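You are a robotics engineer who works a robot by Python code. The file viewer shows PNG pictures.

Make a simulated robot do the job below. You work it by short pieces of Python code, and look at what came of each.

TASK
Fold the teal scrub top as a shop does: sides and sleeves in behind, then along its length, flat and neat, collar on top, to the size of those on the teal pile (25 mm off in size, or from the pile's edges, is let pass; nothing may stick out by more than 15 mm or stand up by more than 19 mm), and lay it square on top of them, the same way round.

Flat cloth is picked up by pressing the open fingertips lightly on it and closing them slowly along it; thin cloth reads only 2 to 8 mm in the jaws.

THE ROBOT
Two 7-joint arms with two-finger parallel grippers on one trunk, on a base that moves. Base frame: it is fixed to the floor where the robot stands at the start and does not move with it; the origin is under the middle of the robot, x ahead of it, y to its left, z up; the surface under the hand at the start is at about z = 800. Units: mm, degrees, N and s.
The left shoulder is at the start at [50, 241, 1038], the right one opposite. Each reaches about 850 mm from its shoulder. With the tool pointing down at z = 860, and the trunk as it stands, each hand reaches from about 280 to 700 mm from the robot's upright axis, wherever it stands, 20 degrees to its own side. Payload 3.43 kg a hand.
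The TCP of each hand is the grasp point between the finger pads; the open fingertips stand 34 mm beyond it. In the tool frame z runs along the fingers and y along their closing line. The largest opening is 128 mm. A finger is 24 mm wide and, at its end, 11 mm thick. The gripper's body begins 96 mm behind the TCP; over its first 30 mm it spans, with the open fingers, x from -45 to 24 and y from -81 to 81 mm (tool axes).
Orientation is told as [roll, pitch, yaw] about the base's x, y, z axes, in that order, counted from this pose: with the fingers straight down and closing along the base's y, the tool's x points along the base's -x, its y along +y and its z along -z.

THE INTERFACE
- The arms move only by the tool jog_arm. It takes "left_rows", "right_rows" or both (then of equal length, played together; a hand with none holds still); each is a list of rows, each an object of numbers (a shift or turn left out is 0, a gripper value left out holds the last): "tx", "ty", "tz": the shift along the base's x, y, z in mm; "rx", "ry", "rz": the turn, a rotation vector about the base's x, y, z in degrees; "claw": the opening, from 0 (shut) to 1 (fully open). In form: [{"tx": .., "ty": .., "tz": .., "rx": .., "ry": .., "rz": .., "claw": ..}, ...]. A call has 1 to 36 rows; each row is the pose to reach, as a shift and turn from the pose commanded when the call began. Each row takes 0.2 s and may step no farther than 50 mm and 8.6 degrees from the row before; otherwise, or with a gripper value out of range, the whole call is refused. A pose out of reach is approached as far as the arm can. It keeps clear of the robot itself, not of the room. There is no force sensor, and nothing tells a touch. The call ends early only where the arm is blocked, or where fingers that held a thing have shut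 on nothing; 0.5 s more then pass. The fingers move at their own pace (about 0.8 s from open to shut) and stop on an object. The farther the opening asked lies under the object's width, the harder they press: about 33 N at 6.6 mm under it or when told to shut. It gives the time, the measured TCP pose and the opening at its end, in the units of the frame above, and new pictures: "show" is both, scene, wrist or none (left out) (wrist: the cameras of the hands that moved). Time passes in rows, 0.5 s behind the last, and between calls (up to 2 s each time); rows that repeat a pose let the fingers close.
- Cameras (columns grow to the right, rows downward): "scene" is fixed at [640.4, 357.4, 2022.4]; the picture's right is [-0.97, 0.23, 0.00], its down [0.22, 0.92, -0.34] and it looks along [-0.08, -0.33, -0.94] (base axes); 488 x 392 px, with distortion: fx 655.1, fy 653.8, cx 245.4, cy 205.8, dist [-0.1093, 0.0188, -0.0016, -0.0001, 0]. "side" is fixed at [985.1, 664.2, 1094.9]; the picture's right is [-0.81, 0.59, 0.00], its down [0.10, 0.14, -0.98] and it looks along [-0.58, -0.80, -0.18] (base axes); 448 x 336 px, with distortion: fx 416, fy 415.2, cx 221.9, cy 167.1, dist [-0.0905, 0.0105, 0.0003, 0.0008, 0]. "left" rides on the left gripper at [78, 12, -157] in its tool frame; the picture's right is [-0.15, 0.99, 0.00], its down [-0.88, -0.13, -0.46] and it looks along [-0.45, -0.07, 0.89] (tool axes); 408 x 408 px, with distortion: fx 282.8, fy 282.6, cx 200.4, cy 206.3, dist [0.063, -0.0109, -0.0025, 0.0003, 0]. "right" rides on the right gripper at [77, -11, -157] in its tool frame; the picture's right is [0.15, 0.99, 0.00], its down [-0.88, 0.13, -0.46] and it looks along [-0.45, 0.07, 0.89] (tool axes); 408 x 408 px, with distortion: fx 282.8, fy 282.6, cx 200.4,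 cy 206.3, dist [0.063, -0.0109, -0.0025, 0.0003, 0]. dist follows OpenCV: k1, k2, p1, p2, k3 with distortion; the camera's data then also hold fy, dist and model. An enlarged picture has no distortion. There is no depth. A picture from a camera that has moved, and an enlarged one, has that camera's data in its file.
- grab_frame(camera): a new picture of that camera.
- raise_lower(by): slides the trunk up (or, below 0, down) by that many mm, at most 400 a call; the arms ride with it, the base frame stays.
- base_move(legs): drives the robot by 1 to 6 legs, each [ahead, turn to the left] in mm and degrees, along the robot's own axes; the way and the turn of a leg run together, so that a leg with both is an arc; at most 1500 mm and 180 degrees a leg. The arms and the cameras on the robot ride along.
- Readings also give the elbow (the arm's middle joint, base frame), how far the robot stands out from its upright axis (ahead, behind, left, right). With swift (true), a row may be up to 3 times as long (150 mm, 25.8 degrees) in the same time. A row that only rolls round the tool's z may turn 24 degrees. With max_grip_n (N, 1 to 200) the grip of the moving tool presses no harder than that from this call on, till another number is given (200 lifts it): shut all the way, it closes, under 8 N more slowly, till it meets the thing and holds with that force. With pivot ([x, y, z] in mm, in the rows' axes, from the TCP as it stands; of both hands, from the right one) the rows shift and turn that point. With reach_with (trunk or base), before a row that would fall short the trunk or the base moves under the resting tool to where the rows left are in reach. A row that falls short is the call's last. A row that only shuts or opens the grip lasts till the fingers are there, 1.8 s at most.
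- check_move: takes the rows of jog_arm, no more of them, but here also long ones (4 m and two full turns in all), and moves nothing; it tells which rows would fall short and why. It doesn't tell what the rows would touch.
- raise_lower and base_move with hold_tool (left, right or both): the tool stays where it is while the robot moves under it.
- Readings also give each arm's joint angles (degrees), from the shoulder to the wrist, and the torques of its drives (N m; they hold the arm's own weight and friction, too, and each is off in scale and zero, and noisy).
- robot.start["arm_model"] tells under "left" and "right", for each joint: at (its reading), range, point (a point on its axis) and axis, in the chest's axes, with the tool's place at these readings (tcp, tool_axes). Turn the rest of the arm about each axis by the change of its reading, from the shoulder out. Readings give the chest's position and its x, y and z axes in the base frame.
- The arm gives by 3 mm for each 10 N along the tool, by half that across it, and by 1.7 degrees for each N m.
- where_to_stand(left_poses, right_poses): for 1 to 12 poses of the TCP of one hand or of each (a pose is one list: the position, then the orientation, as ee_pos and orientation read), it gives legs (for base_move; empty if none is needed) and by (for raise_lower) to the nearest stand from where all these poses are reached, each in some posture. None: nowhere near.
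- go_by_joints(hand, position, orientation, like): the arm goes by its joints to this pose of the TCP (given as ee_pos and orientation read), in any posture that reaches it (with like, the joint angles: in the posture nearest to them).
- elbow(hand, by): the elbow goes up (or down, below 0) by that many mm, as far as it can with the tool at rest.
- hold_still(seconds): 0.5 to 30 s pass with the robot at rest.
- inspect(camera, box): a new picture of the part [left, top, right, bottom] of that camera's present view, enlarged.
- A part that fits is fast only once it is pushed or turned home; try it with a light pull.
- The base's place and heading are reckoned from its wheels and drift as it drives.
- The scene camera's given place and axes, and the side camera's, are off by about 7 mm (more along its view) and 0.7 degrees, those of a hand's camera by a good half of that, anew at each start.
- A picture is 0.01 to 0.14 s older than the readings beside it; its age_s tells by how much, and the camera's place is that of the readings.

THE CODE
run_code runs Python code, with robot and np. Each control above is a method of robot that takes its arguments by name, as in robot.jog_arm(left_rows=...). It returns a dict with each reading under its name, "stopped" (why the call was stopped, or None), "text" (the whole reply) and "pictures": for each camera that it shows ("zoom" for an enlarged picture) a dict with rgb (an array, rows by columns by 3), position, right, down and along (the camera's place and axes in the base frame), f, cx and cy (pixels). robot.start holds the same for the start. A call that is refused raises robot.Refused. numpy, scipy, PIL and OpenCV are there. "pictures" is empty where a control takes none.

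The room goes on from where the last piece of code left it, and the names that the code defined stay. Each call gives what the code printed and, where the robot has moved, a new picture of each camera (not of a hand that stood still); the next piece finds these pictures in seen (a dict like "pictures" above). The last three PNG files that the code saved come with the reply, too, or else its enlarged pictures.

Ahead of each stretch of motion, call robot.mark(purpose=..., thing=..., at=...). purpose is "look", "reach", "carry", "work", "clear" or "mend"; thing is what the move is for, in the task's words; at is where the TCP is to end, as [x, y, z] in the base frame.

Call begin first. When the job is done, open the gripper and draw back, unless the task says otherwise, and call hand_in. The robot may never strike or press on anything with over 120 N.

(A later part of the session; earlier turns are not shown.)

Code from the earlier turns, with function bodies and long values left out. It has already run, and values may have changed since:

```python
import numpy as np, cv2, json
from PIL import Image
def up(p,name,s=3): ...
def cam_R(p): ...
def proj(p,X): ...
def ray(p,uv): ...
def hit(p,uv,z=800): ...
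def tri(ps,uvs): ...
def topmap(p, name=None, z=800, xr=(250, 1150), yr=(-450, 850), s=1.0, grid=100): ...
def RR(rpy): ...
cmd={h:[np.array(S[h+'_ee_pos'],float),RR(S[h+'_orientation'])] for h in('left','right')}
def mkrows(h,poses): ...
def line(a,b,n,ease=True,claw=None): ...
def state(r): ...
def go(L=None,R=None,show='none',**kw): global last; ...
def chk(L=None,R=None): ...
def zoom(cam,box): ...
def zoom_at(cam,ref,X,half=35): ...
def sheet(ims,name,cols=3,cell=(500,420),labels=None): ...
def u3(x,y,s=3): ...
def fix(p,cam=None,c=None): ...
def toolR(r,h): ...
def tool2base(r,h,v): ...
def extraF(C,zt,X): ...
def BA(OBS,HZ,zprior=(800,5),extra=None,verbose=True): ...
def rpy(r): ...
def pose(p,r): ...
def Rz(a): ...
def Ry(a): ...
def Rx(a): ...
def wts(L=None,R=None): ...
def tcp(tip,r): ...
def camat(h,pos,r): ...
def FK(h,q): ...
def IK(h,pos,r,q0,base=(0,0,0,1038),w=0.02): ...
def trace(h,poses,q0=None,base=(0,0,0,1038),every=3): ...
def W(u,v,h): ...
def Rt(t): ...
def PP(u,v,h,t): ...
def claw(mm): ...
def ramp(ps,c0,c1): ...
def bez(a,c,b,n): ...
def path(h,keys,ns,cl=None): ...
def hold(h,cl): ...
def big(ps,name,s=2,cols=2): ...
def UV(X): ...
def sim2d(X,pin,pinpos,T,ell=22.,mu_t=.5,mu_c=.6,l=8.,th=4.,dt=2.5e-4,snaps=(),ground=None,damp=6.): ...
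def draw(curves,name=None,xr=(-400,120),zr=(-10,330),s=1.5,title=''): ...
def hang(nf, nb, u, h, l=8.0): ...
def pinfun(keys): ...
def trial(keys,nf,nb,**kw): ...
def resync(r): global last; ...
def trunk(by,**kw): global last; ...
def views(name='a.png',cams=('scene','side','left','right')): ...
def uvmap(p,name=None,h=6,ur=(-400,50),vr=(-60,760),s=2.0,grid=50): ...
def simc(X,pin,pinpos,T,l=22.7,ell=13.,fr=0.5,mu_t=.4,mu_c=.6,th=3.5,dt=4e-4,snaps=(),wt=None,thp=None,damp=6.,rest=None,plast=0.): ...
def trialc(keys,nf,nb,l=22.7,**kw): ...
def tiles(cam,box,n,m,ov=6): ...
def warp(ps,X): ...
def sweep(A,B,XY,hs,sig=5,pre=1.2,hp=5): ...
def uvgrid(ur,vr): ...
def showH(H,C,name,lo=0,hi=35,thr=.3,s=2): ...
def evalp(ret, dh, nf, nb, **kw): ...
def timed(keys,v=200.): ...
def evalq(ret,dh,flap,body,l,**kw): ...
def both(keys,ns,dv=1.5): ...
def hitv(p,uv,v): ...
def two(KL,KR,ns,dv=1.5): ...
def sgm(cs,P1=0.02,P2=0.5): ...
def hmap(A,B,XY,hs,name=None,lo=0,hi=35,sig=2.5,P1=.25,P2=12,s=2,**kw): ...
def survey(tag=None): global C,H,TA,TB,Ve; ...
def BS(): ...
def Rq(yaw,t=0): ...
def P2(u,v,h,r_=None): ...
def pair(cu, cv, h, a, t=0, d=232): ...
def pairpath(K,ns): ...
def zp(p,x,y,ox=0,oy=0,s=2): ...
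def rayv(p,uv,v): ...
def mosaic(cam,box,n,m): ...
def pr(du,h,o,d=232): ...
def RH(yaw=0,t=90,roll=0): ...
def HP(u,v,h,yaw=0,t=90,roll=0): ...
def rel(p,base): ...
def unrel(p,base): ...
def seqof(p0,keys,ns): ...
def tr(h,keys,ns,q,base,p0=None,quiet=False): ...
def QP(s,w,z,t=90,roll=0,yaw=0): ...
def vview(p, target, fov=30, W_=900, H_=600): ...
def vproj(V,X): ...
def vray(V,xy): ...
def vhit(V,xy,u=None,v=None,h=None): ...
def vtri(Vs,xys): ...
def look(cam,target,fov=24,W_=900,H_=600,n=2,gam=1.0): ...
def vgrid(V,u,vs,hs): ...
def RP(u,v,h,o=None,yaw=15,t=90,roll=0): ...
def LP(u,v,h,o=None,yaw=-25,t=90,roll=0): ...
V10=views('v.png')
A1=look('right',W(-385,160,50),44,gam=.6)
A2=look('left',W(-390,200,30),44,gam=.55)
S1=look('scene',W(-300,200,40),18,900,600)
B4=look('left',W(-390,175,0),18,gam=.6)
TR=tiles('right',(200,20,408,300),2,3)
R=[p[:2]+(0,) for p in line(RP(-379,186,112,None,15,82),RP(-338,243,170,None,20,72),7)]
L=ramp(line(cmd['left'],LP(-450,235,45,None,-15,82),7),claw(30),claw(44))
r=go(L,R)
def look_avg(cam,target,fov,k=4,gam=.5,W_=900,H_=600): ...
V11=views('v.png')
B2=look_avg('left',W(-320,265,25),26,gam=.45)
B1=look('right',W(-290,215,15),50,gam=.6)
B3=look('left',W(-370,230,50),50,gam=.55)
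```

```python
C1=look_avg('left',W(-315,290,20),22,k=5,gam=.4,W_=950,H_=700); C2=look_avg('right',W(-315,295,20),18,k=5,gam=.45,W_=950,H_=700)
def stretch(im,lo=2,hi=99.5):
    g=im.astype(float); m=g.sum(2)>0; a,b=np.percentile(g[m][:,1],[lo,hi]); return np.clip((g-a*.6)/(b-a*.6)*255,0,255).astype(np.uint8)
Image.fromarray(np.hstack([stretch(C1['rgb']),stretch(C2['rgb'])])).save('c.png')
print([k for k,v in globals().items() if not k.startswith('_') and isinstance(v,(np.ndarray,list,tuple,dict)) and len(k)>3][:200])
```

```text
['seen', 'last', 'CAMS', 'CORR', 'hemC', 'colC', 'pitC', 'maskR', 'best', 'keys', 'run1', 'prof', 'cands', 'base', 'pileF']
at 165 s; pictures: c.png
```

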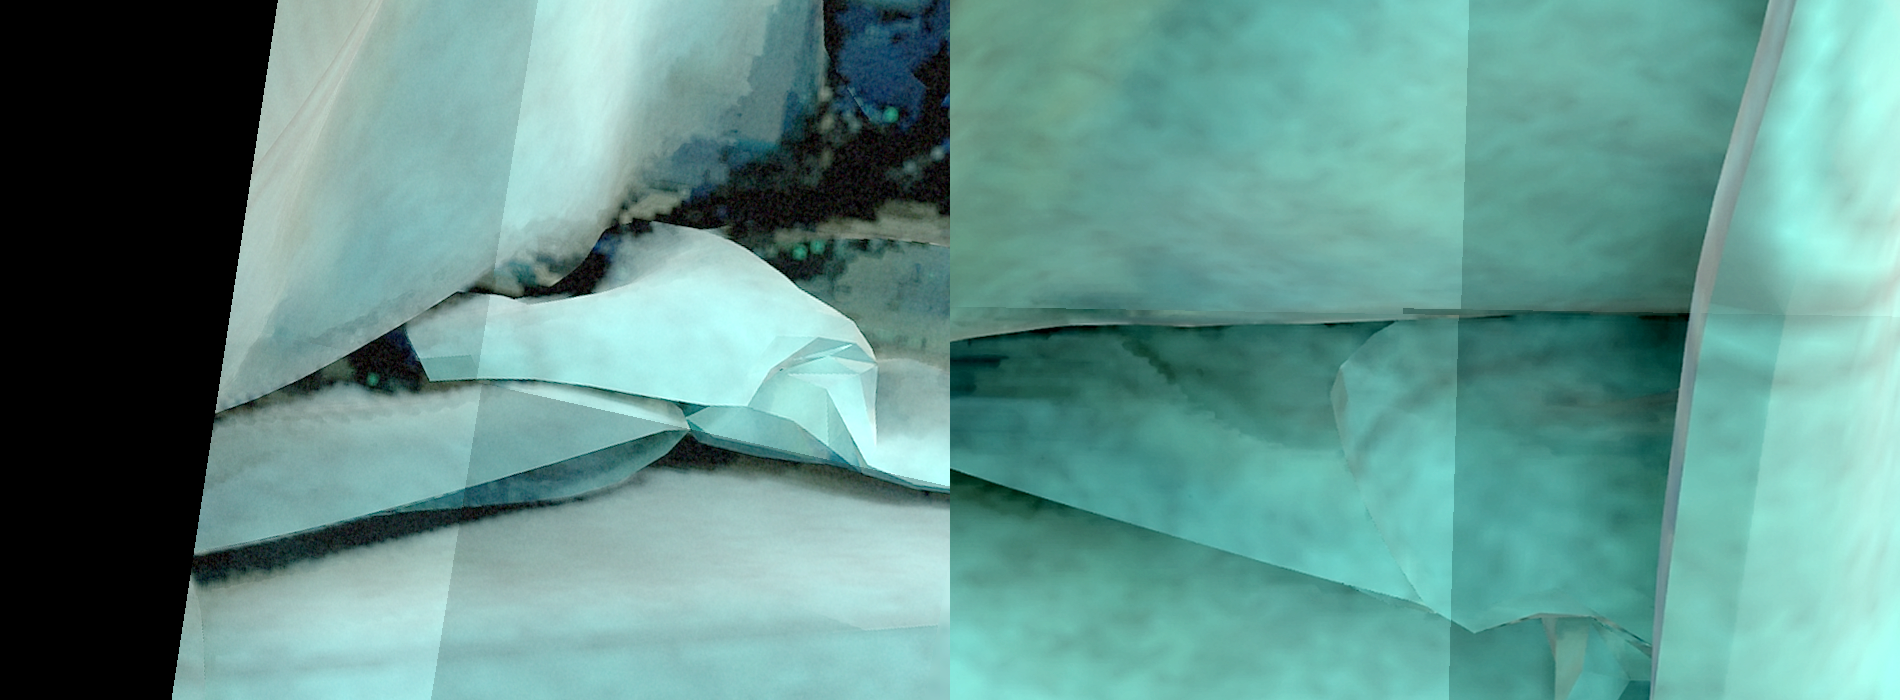

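```python
print('P1',vtri([C1,C2],[(750,403),(525,632)]))
for q in[(385,372),(385,410),(400,460),(440,560)]: print('cuff',q,vtri([C1,C2],[(430,380),q]),vtri([C1,C2],[(405,325),q]))
print('twist',vtri([C1,C2],[(850,342),(650,615)]))
print('Ltip',vtri([C1,C2],[(688,428),(490,615)]))
p0=dict(robot.start['pictures']['scene']); p0['cam']='scene'
uvmap([p0],'b.png',h=4,ur=(-390,470),vr=(-40,760),s=1.2)
```

```text
P1 (array([-337.5,  262.3,   17.3]), [0.0, 0.0])
cuff (385, 372) (array([-325.1,  298.1,   19.6]), [0.9, 0.9]) (array([-325.4,  298.8,   23.7]), [2.5, 2.5])
cuff (385, 410) (array([-326.6,  297. ,   18.3]), [1.2, 1.2]) (array([-327. ,  297.7,   22.5]), [4.5, 4.5])
cuff (400, 460) (array([-327. ,  295.1,   16.3]), [4.0, 4.0]) (array([-327.5,  295.7,   20.6]), [7.3, 7.3])
cuff (440, 560) (array([-326.9,  290.8,   12.1]), [9.8, 9.8]) (array([-327.8,  291.4,   16.7]), [13.0, 13.0])
twist (array([-332.3,  249.6,   24. ]), [1.5, 1.5])
Ltip (array([-336.2,  269. ,   14. ]), [0.4, 0.4])
at 165 s; pictures: b.png
```

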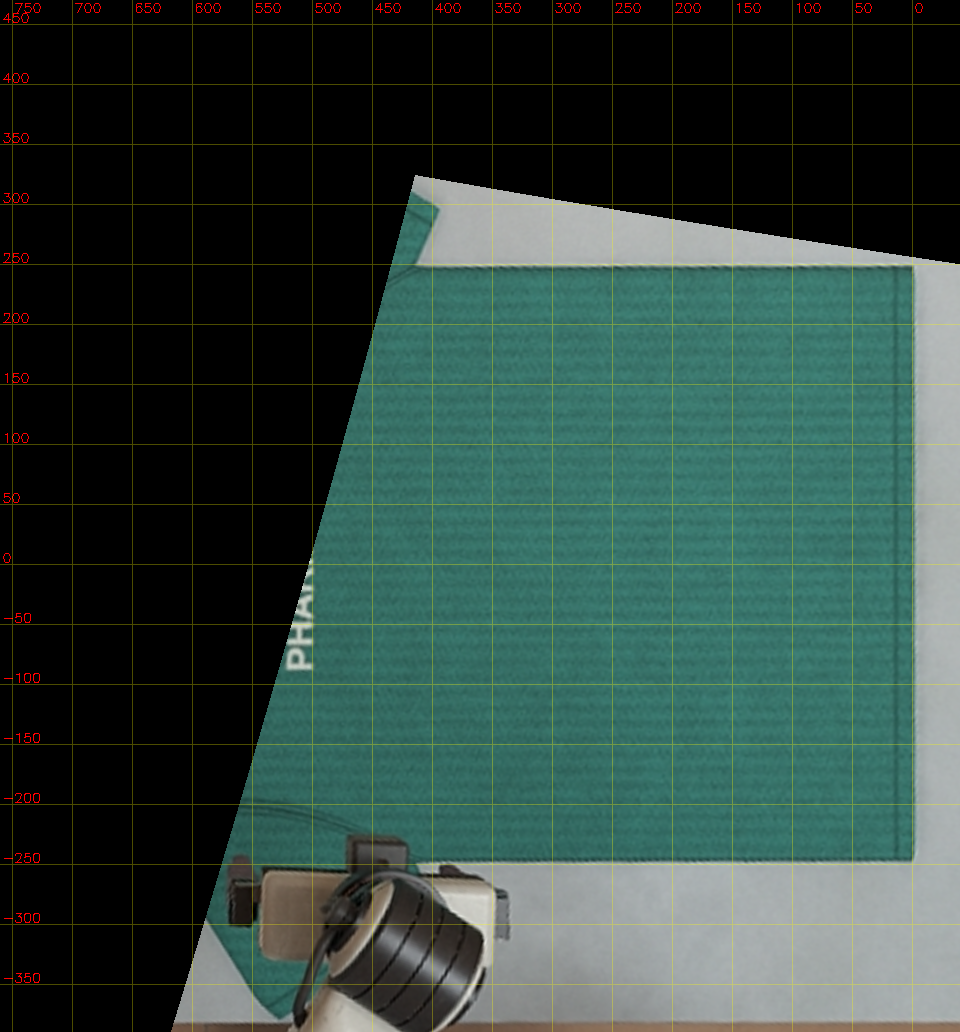

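```python
Va=vview([V10['right']]+TR,W(-325,255,15),16,950,700); Va['rgb']=(255*(Va['rgb']/255.)**.5).astype(np.uint8)
bx=proj(fix(V11['left']),W(-333,258,17)); zs=[zoom('left',[bx[0]-28,bx[1]-28,bx[0]+28,bx[1]+28]) for _ in range(8)]
z0=dict(zs[0]); z0['rgb']=np.mean([z['rgb'] for z in zs],0).astype(np.uint8)
Vb=vview([z0],W(-333,258,17),10,950,700); Vb['rgb']=(255*(Vb['rgb']/255.)**.5).astype(np.uint8)
Image.fromarray(np.hstack([stretch(Vb['rgb']),stretch(Va['rgb'])])).save('c.png')
```

```text
at 165 s; pictures: c.png
```

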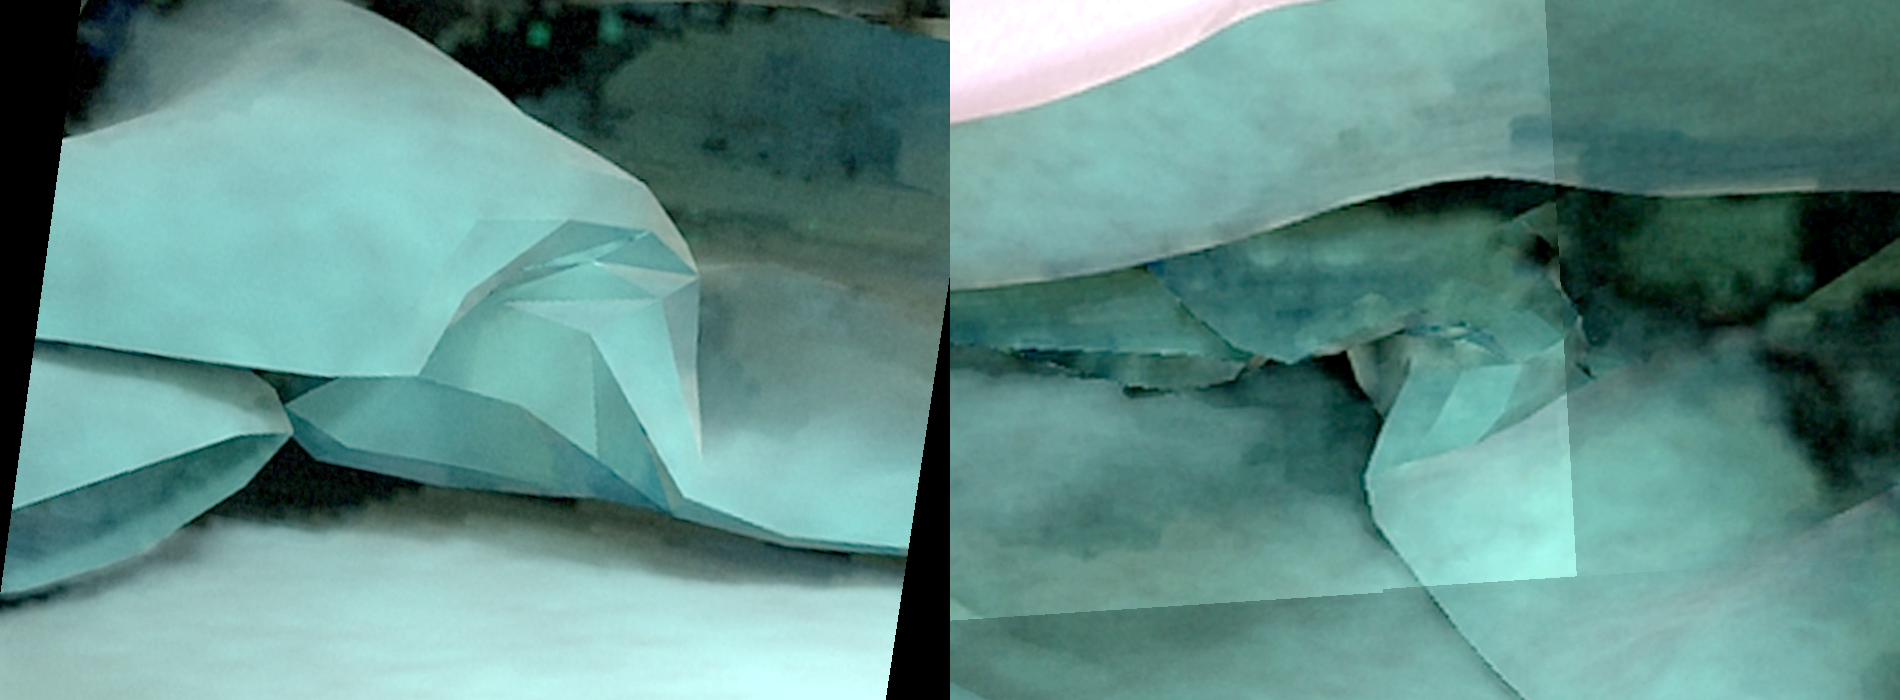

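```python
def lineplane(V,a,b):
    n=np.cross(vray(V,a),vray(V,b)); n/=np.linalg.norm(n); return n,n@V['position']
def onplane(V,xy,pl):
    o=V['position']; d=vray(V,xy); t=(pl[1]-pl[0]@o)/(pl[0]@d); return UV(o+t*d)
pl=lineplane(A1,(0,377),(300,497))
print('B lower',[onplane(B4,p,pl) for p in[(0,435),(435,375)]]); print('B upper',[onplane(B4,p,pl) for p in[(0,410),(425,357)]])
S1=look('scene',W(-385,165,0),7,900,700); D1=look('left',W(-392,170,0),22,900,700,gam=.6)
im=S1['rgb'].copy()
for u in range(-410,-359,10):
    for v in range(100,221,20):
        x,y=vproj(S1,W(u,v,-5)); cv2.circle(im,(int(x),int(y)),2,(255,255,0),-1)
        if v==100: cv2.putText(im,str(u),(int(x)-15,int(y)-8),0,.4,(255,255,0),1)
        if u==-410: cv2.putText(im,str(v),(int(x)+6,int(y)+4),0,.45,(255,0,0),1)
Image.fromarray(np.hstack([im,D1['rgb']])).save('c.png')
Image.fromarray(look('scene',W(-250,180,10),16,1200,900)['rgb']).save('b.png')
```

```text
B lower [array([-392.3,  247. ,   -7.5]), array([-389.3,  177. ,   -8.8])]
B upper [array([-395.3,  249.5,   -4.4]), array([-392.2,  182.1,   -5.9])]
at 165 s; pictures: c.png, b.png
```

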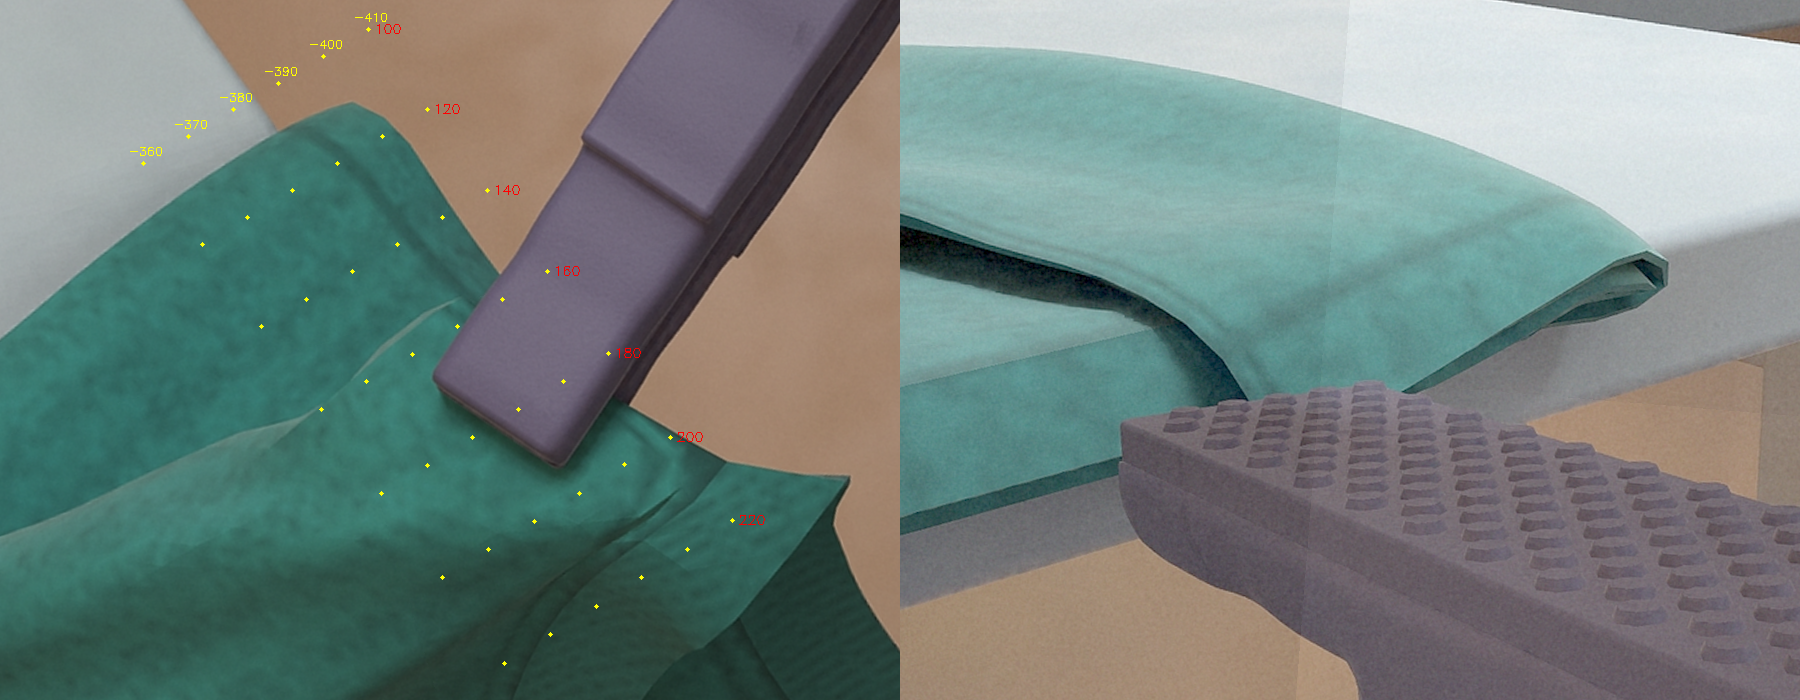

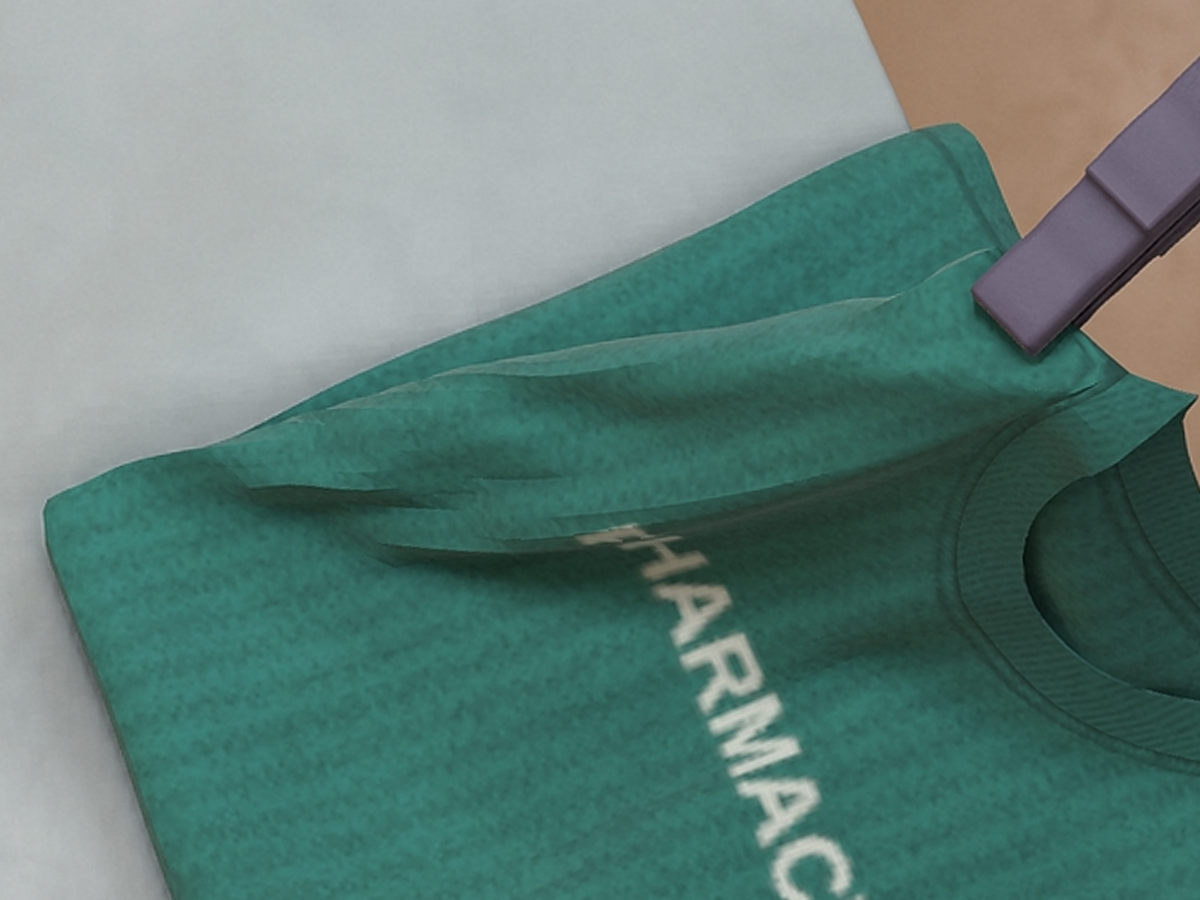

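```python
robot.mark(purpose='mend',thing='teal scrub top, hem end of the right side fold',at=[float(x) for x in LP(-380,177,30,None,-13)[0]])
y=-13
L=ramp(line(cmd['left'],LP(-412,181,-3,None,y),5),claw(44),claw(30))
L+=[LP(-402,179,-3,30,y),LP(-398,178,-2,30,y),LP(-398,178,6,30,y),LP(-398,178,15,30,y),LP(-397,178,25,30,y),LP(-395,178,32,30,y)]
chk(L,None); r=go(L,None)
D1=look('left',W(-392,178,10),26,900,700,gam=.6); S1=look('scene',W(-385,165,0),7,900,700)
Image.fromarray(np.hstack([S1['rgb'],D1['rgb']])).save('c.png')
```

```text
every row is in reach
left [312.3, -90.9, 830.4] [90.0, -0.2, -100.4] open 29.5 | cmd [312.8 -90.6 830.2] | q [42.5, -9.2, -93.1, 49.9, -60.0, -54.9, 29.9] tq [11.8, -5.99, 3.58, 2.19, -1.0, -0.86, 0.02]
right [370.1, -41.8, 978.7] [-72.2, -0.1, 112.7] open 2.5 | cmd [370.3 -41.6 978.7] | q [84.5, 38.0, -108.5, 102.7, -3.0, -49.6, 11.9] tq [10.2, 0.45, 6.29, 1.28, -1.1, -0.38, -0.12]
t 168.0 stopped None chest [-287.8, -25.8, 1188.5] base [-291.0, -25.5, 8.1]
at 168 s; pictures: scene, left, side, c.png
```

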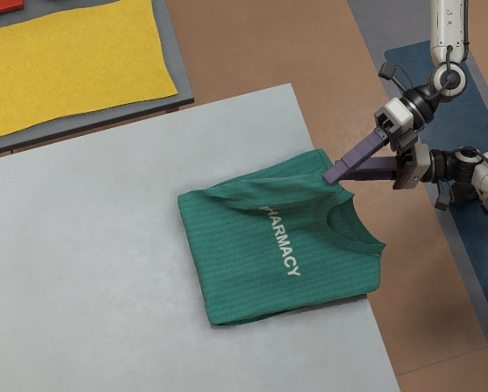

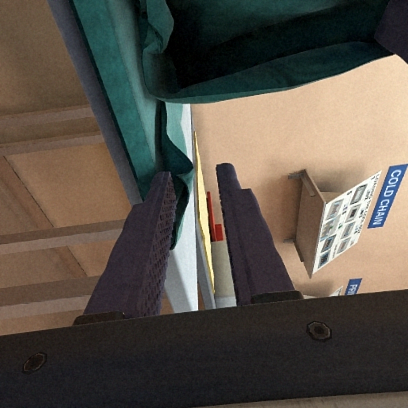

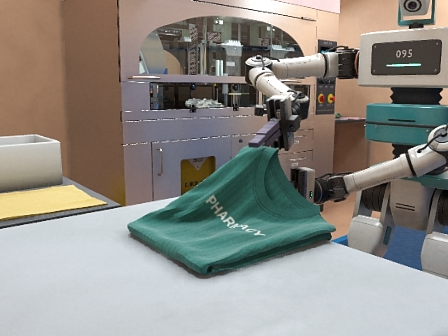

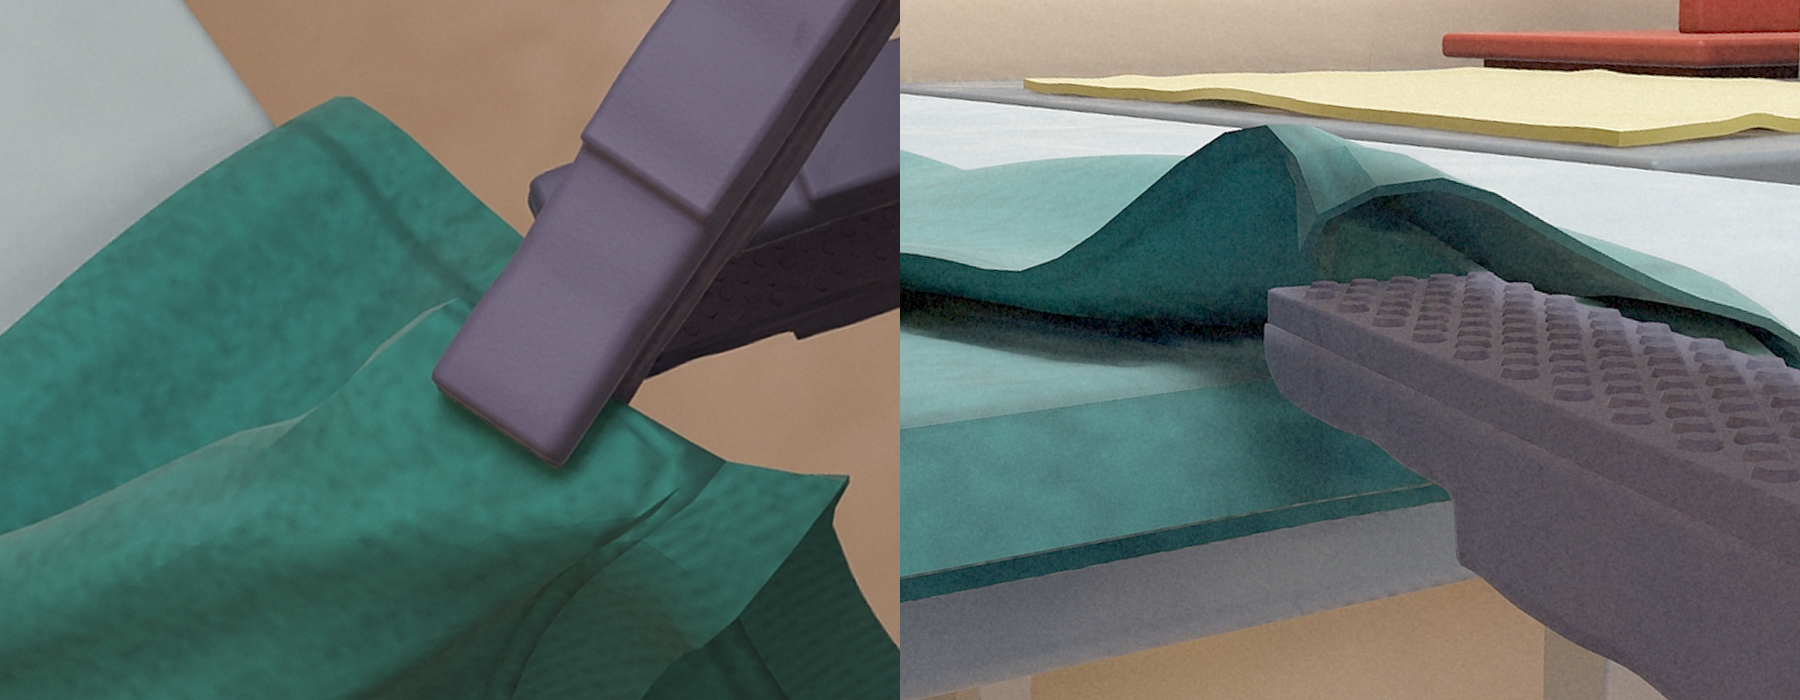

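```python
L=[LP(-399,178,34,34,y),LP(-403,179,37,38,y),LP(-400,179,36,38,y),LP(-392,179,36,38,y),LP(-384,179,37,38,y),LP(-377,179,37,38,y)]
r=go(L,None)
D1=look('left',W(-385,178,20),26,900,700,gam=.6); S1=look('side',W(-385,165,20),9,900,700)
Image.fromarray(np.hstack([look('scene',W(-385,165,0),7,900,700)['rgb'],D1['rgb']])).save('c.png')
```

```text
left [330.3, -88.5, 835.1] [90.1, -0.1, -100.4] open 37.4 | cmd [330.8 -88.8 835.2] | q [44.0, -10.8, -92.3, 45.7, -60.5, -52.5, 32.0] tq [11.92, -6.14, 3.24, 2.43, -0.83, -0.72, -0.01]
right [370.1, -41.8, 978.6] [-72.2, -0.1, 112.7] open 2.5 | cmd [370.3 -41.6 978.7] | q [84.5, 38.0, -108.5, 102.7, -3.0, -49.6, 11.9] tq [10.23, 0.33, 6.48, 1.1, -1.2, -0.32, -0.1]
t 169.6 stopped None chest [-287.7, -25.9, 1188.5] base [-291.0, -25.5, 8.1]
at 170 s; pictures: scene, left, side, c.png
```

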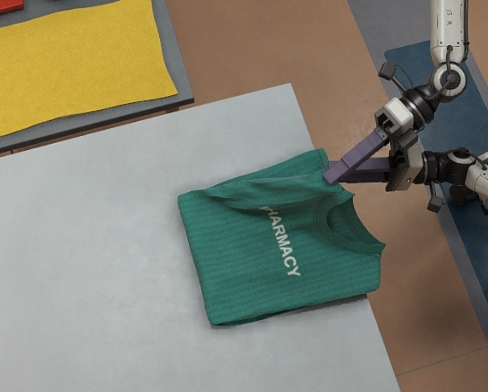

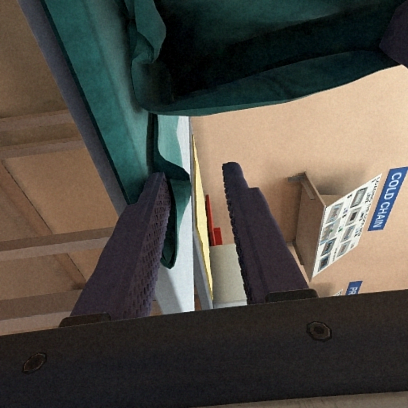

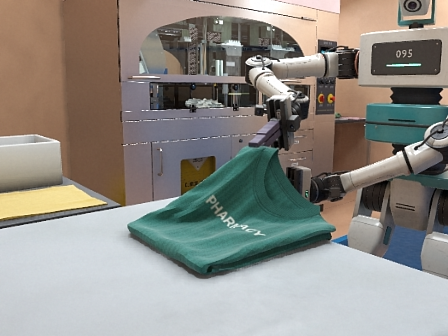

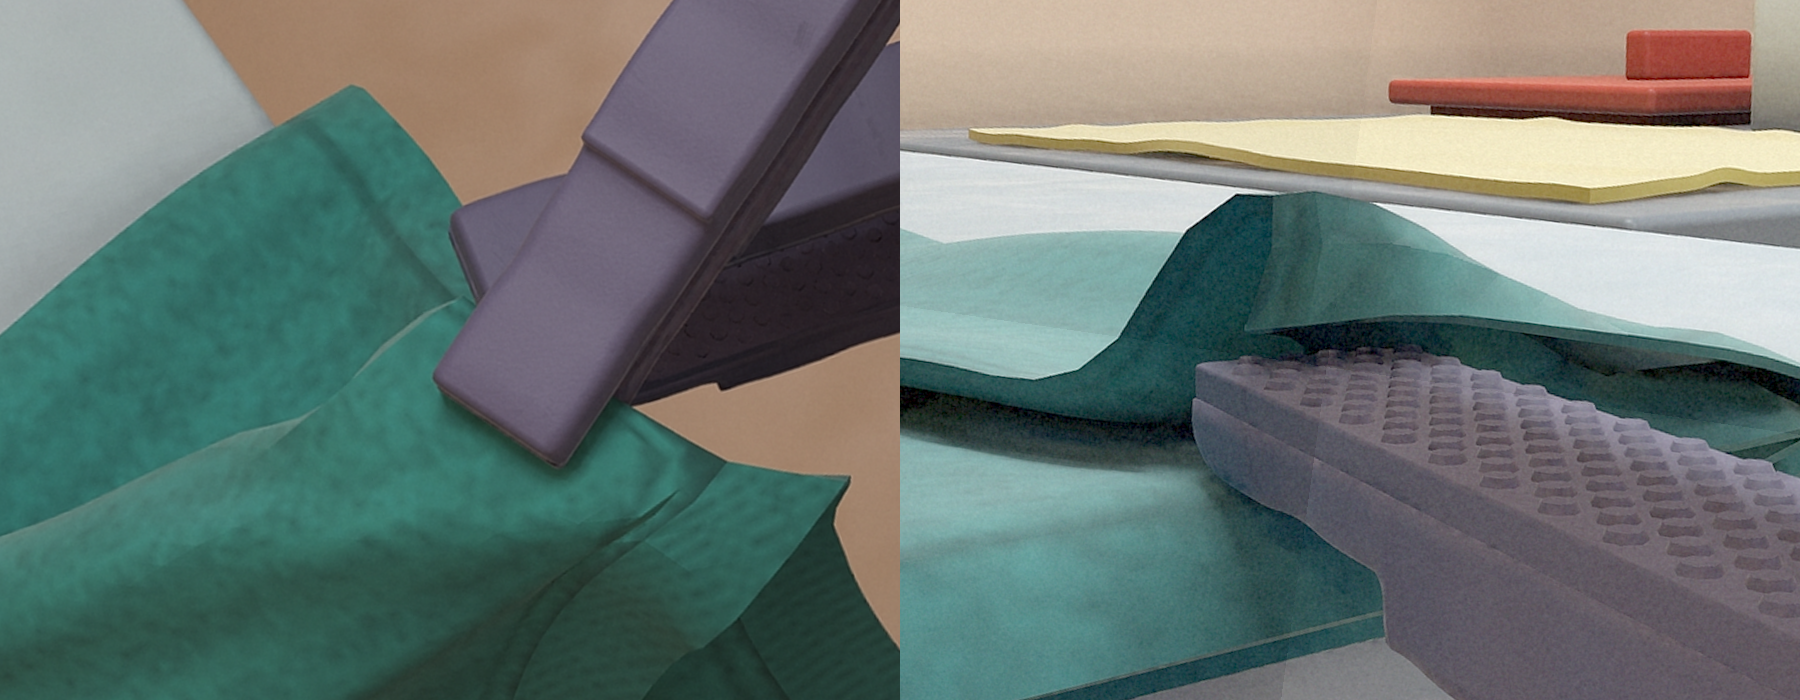

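```python
L=[LP(-376,179,38,22,y),LP(-374,179,38,0,y),LP(-374,179,38,0,y)]
r=go(L,None)
D1=look('left',W(-380,178,30),30,900,700,gam=.6)
Image.fromarray(np.hstack([look('scene',W(-370,165,10),9,900,700)['rgb'],D1['rgb']])).save('c.png')
```

```text
left [333.0, -88.8, 835.6] [90.1, -0.2, -100.4] open 2.2 | cmd [333.8 -88.6 836.2] | q [44.2, -11.1, -92.2, 44.9, -60.5, -52.0, 32.4] tq [12.37, -6.37, 3.03, 2.16, -0.83, -0.81, -0.01]
right [370.1, -41.8, 978.6] [-72.2, -0.1, 112.7] open 2.5 | cmd [370.3 -41.6 978.7] | q [84.5, 38.0, -108.5, 102.7, -3.0, -49.6, 11.9] tq [10.3, 0.75, 6.48, 1.45, -1.18, -0.33, -0.08]
t 170.6 stopped None chest [-287.8, -25.9, 1188.5] base [-291.0, -25.5, 8.1]
at 171 s; pictures: scene, left, side, c.png
```

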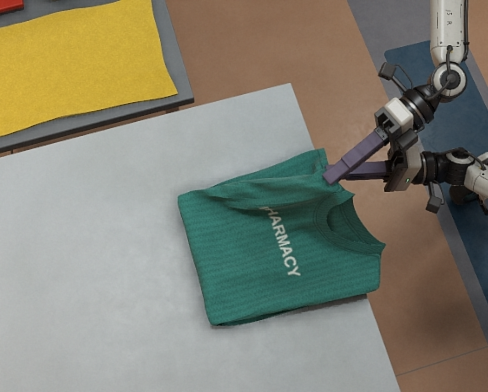

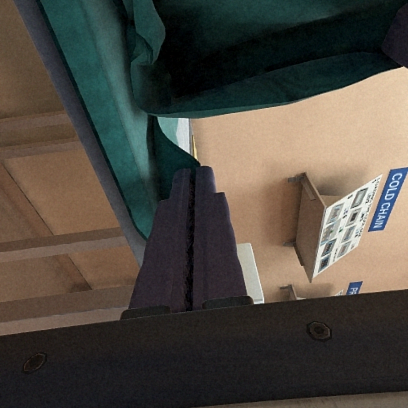

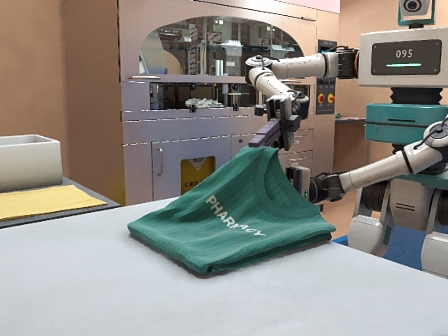

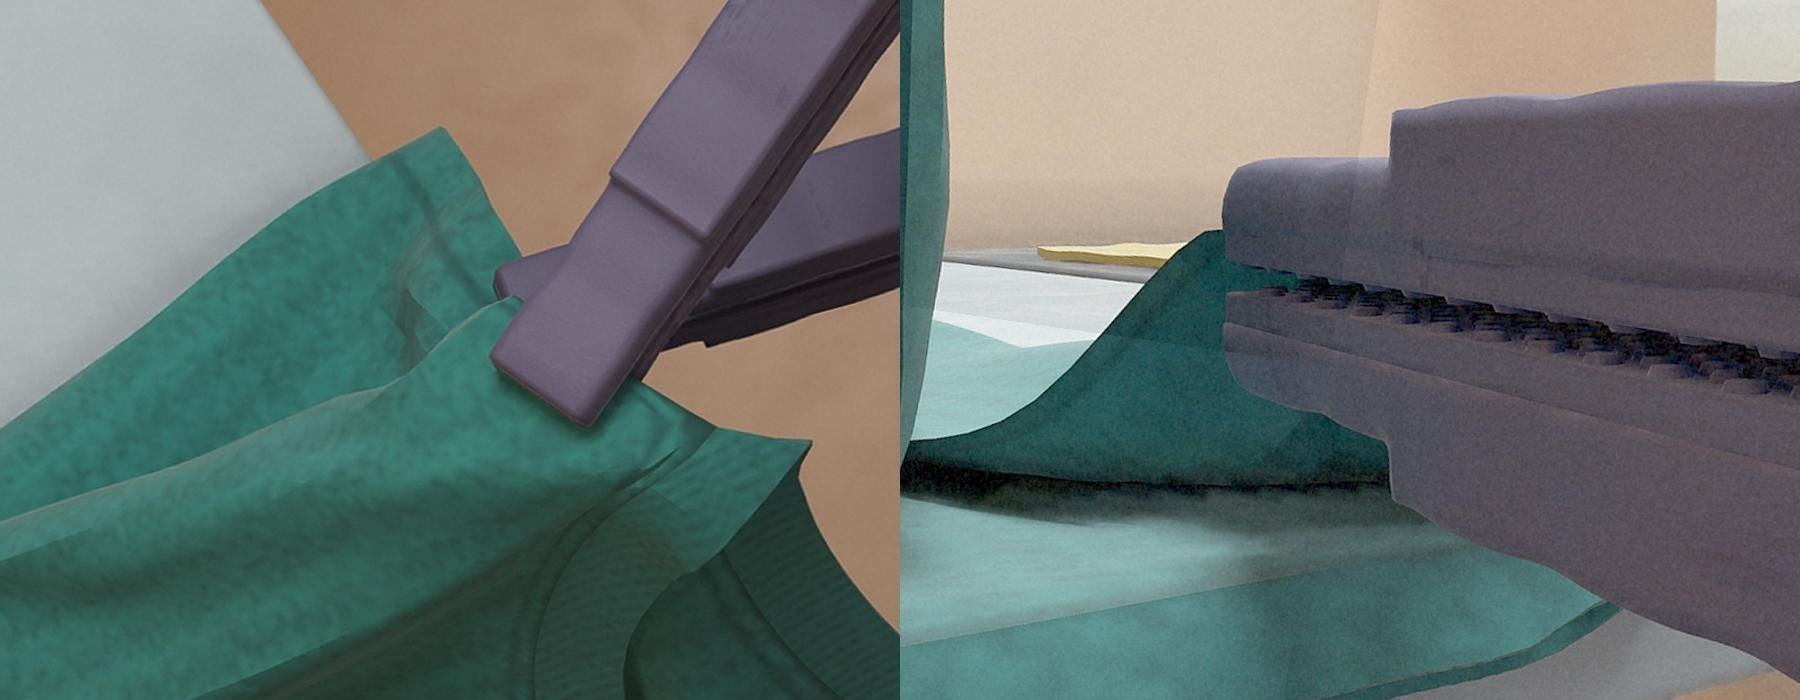

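```python
L=[LP(-379,184,47,0,y),LP(-384,193,53,0,y),LP(-387,204,54,0,y),LP(-389,215,49,0,y),LP(-391,225,41,0,y),LP(-392,234,32,0,y),LP(-393,241,25,0,y),LP(-393,245,20,0,y)]
chk(L,None); r=go(L,None)
D1=look('left',W(-370,215,20),44,900,700,gam=.55)
Image.fromarray(np.hstack([look('right',W(-330,190,10),44,900,700,gam=.7)['rgb'],D1['rgb']])).save('c.png')
TA=tiles('scene',(165,135,390,335),3,3); uvmap(TA,'b.png',h=12,ur=(-450,-60),vr=(80,450),s=2.4,grid=20)
```

```text
every row is in reach
left [311.0, -23.7, 817.7] [90.1, -0.2, -100.4] open 2.2 | cmd [311.7 -23.6 818.2] | q [42.8, 2.2, -93.7, 59.5, -61.4, -54.8, 32.3] tq [11.51, -3.86, 4.08, 2.59, -0.76, -0.82, -0.06]
right [370.1, -41.8, 978.8] [-72.2, -0.1, 112.7] open 2.5 | cmd [370.3 -41.6 978.7] | q [84.5, 38.0, -108.5, 102.8, -3.0, -49.6, 11.9] tq [10.56, 0.25, 6.66, 1.26, -1.21, -0.38, -0.09]
t 173.3 stopped None chest [-287.8, -25.9, 1188.4] base [-291.0, -25.5, 8.1]
at 173 s; pictures: scene, left, side, c.png, b.png
```

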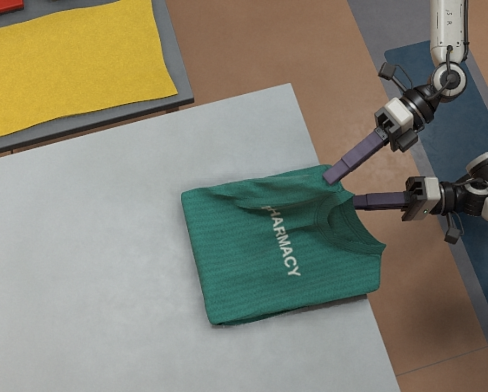

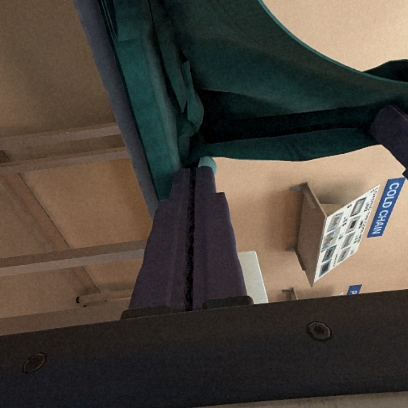

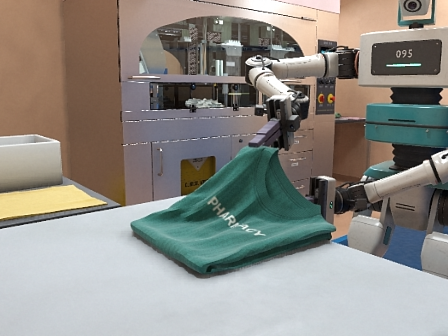

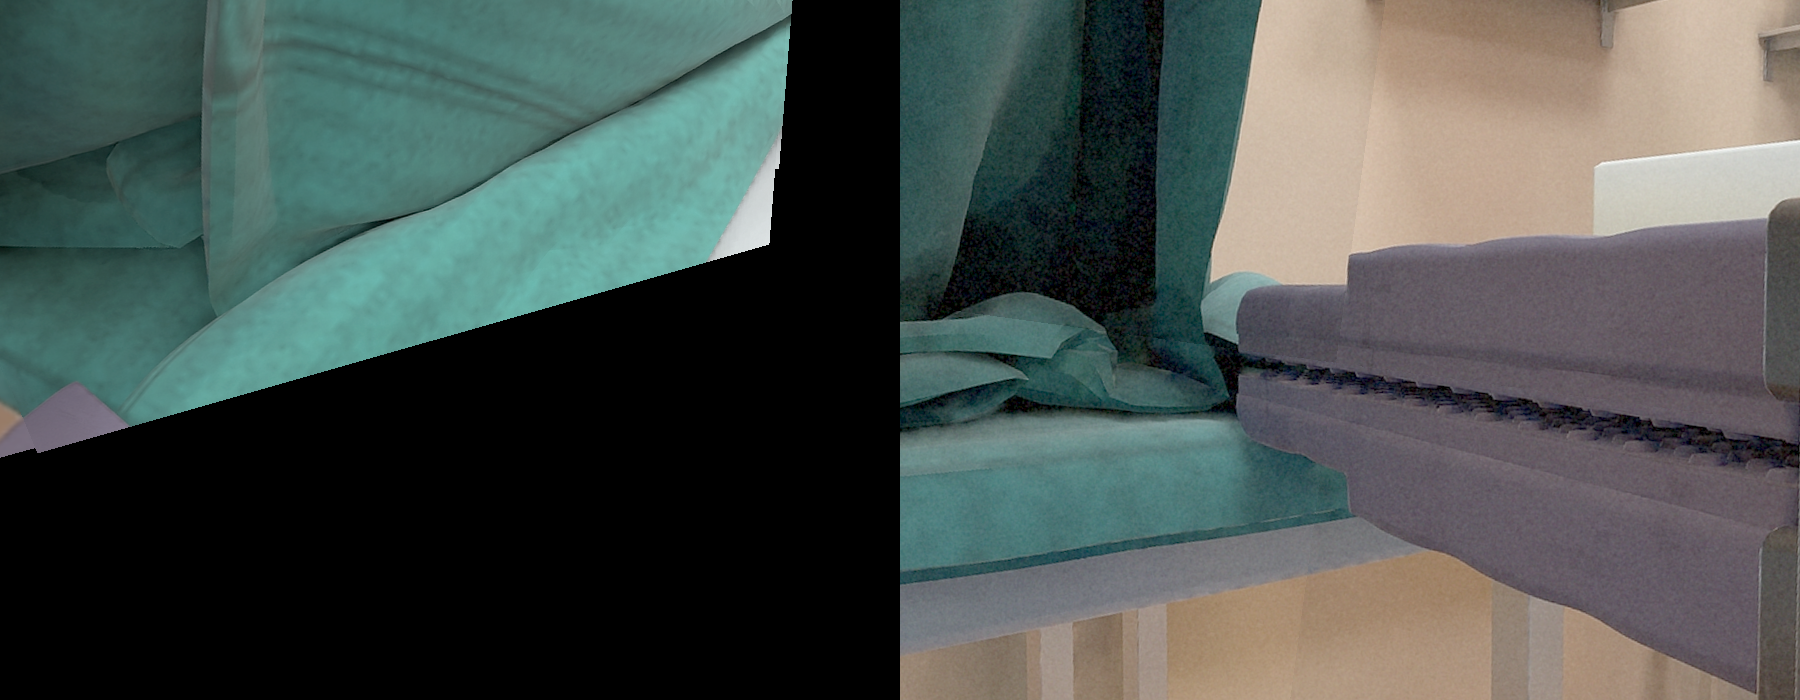

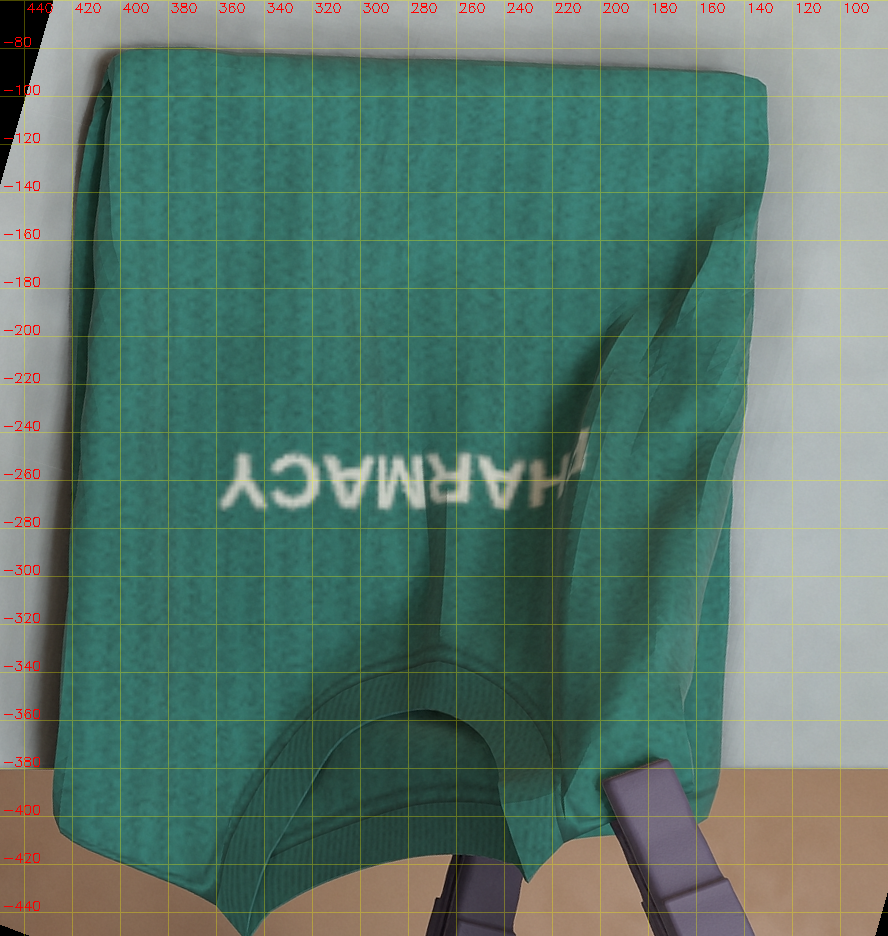

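```python
L=[LP(-393,245,17,16,y),LP(-403,247,17,18,y),LP(-418,251,20,24,y)]
pre=LP(-385,282,52,None,-6,80,-90)
mid=LP(-425,262,45,None,-10,85,-45)
L+=ramp(seqof(L[-1][:2],[mid,pre],[6,6]),claw(24),claw(40))
R=[(cmd['right'][0],cmd['right'][1],0)]*3+[p[:2]+(0,) for p in line(cmd['right'],RP(-330,256,190,None,22,70),12)]
chk(L,R); r=go(L,R); print(r['left_elbow'])
V12=views('v.png')
C1=look_avg('left',W(-325,278,18),24,k=3,gam=.45,W_=950,H_=700); C2=look_avg('right',W(-325,278,18),20,k=3,gam=.5,W_=950,H_=700)
Image.fromarray(np.hstack([stretch(C1['rgb']),stretch(C2['rgb'])])).save('c.png')
```

```text
every row is in reach
left [317.8, 9.4, 855.9] [0.5, 80.0, 177.2] open 40.0 | cmd [318.    9.6 856.1] | q [60.2, 6.6, -106.9, 77.1, -25.9, -67.1, -67.7] tq [13.33, -2.1, 5.68, 0.92, -1.12, -0.53, 0.05]
right [378.9, -29.4, 999.9] [-70.1, -0.2, 114.7] open 2.5 | cmd [378.5 -29.1 999.8] | q [89.2, 36.9, -108.6, 101.2, 5.4, -45.7, 7.2] tq [11.2, 0.48, 6.33, 0.77, -0.97, -0.09, -0.13]
t 176.8 stopped None chest [-287.8, -25.7, 1187.5] base [-291.0, -25.5, 8.1]
[-12.0, 275.0, 1028.0]
at 177 s; pictures: scene, right, left, side, v.png, c.png
```

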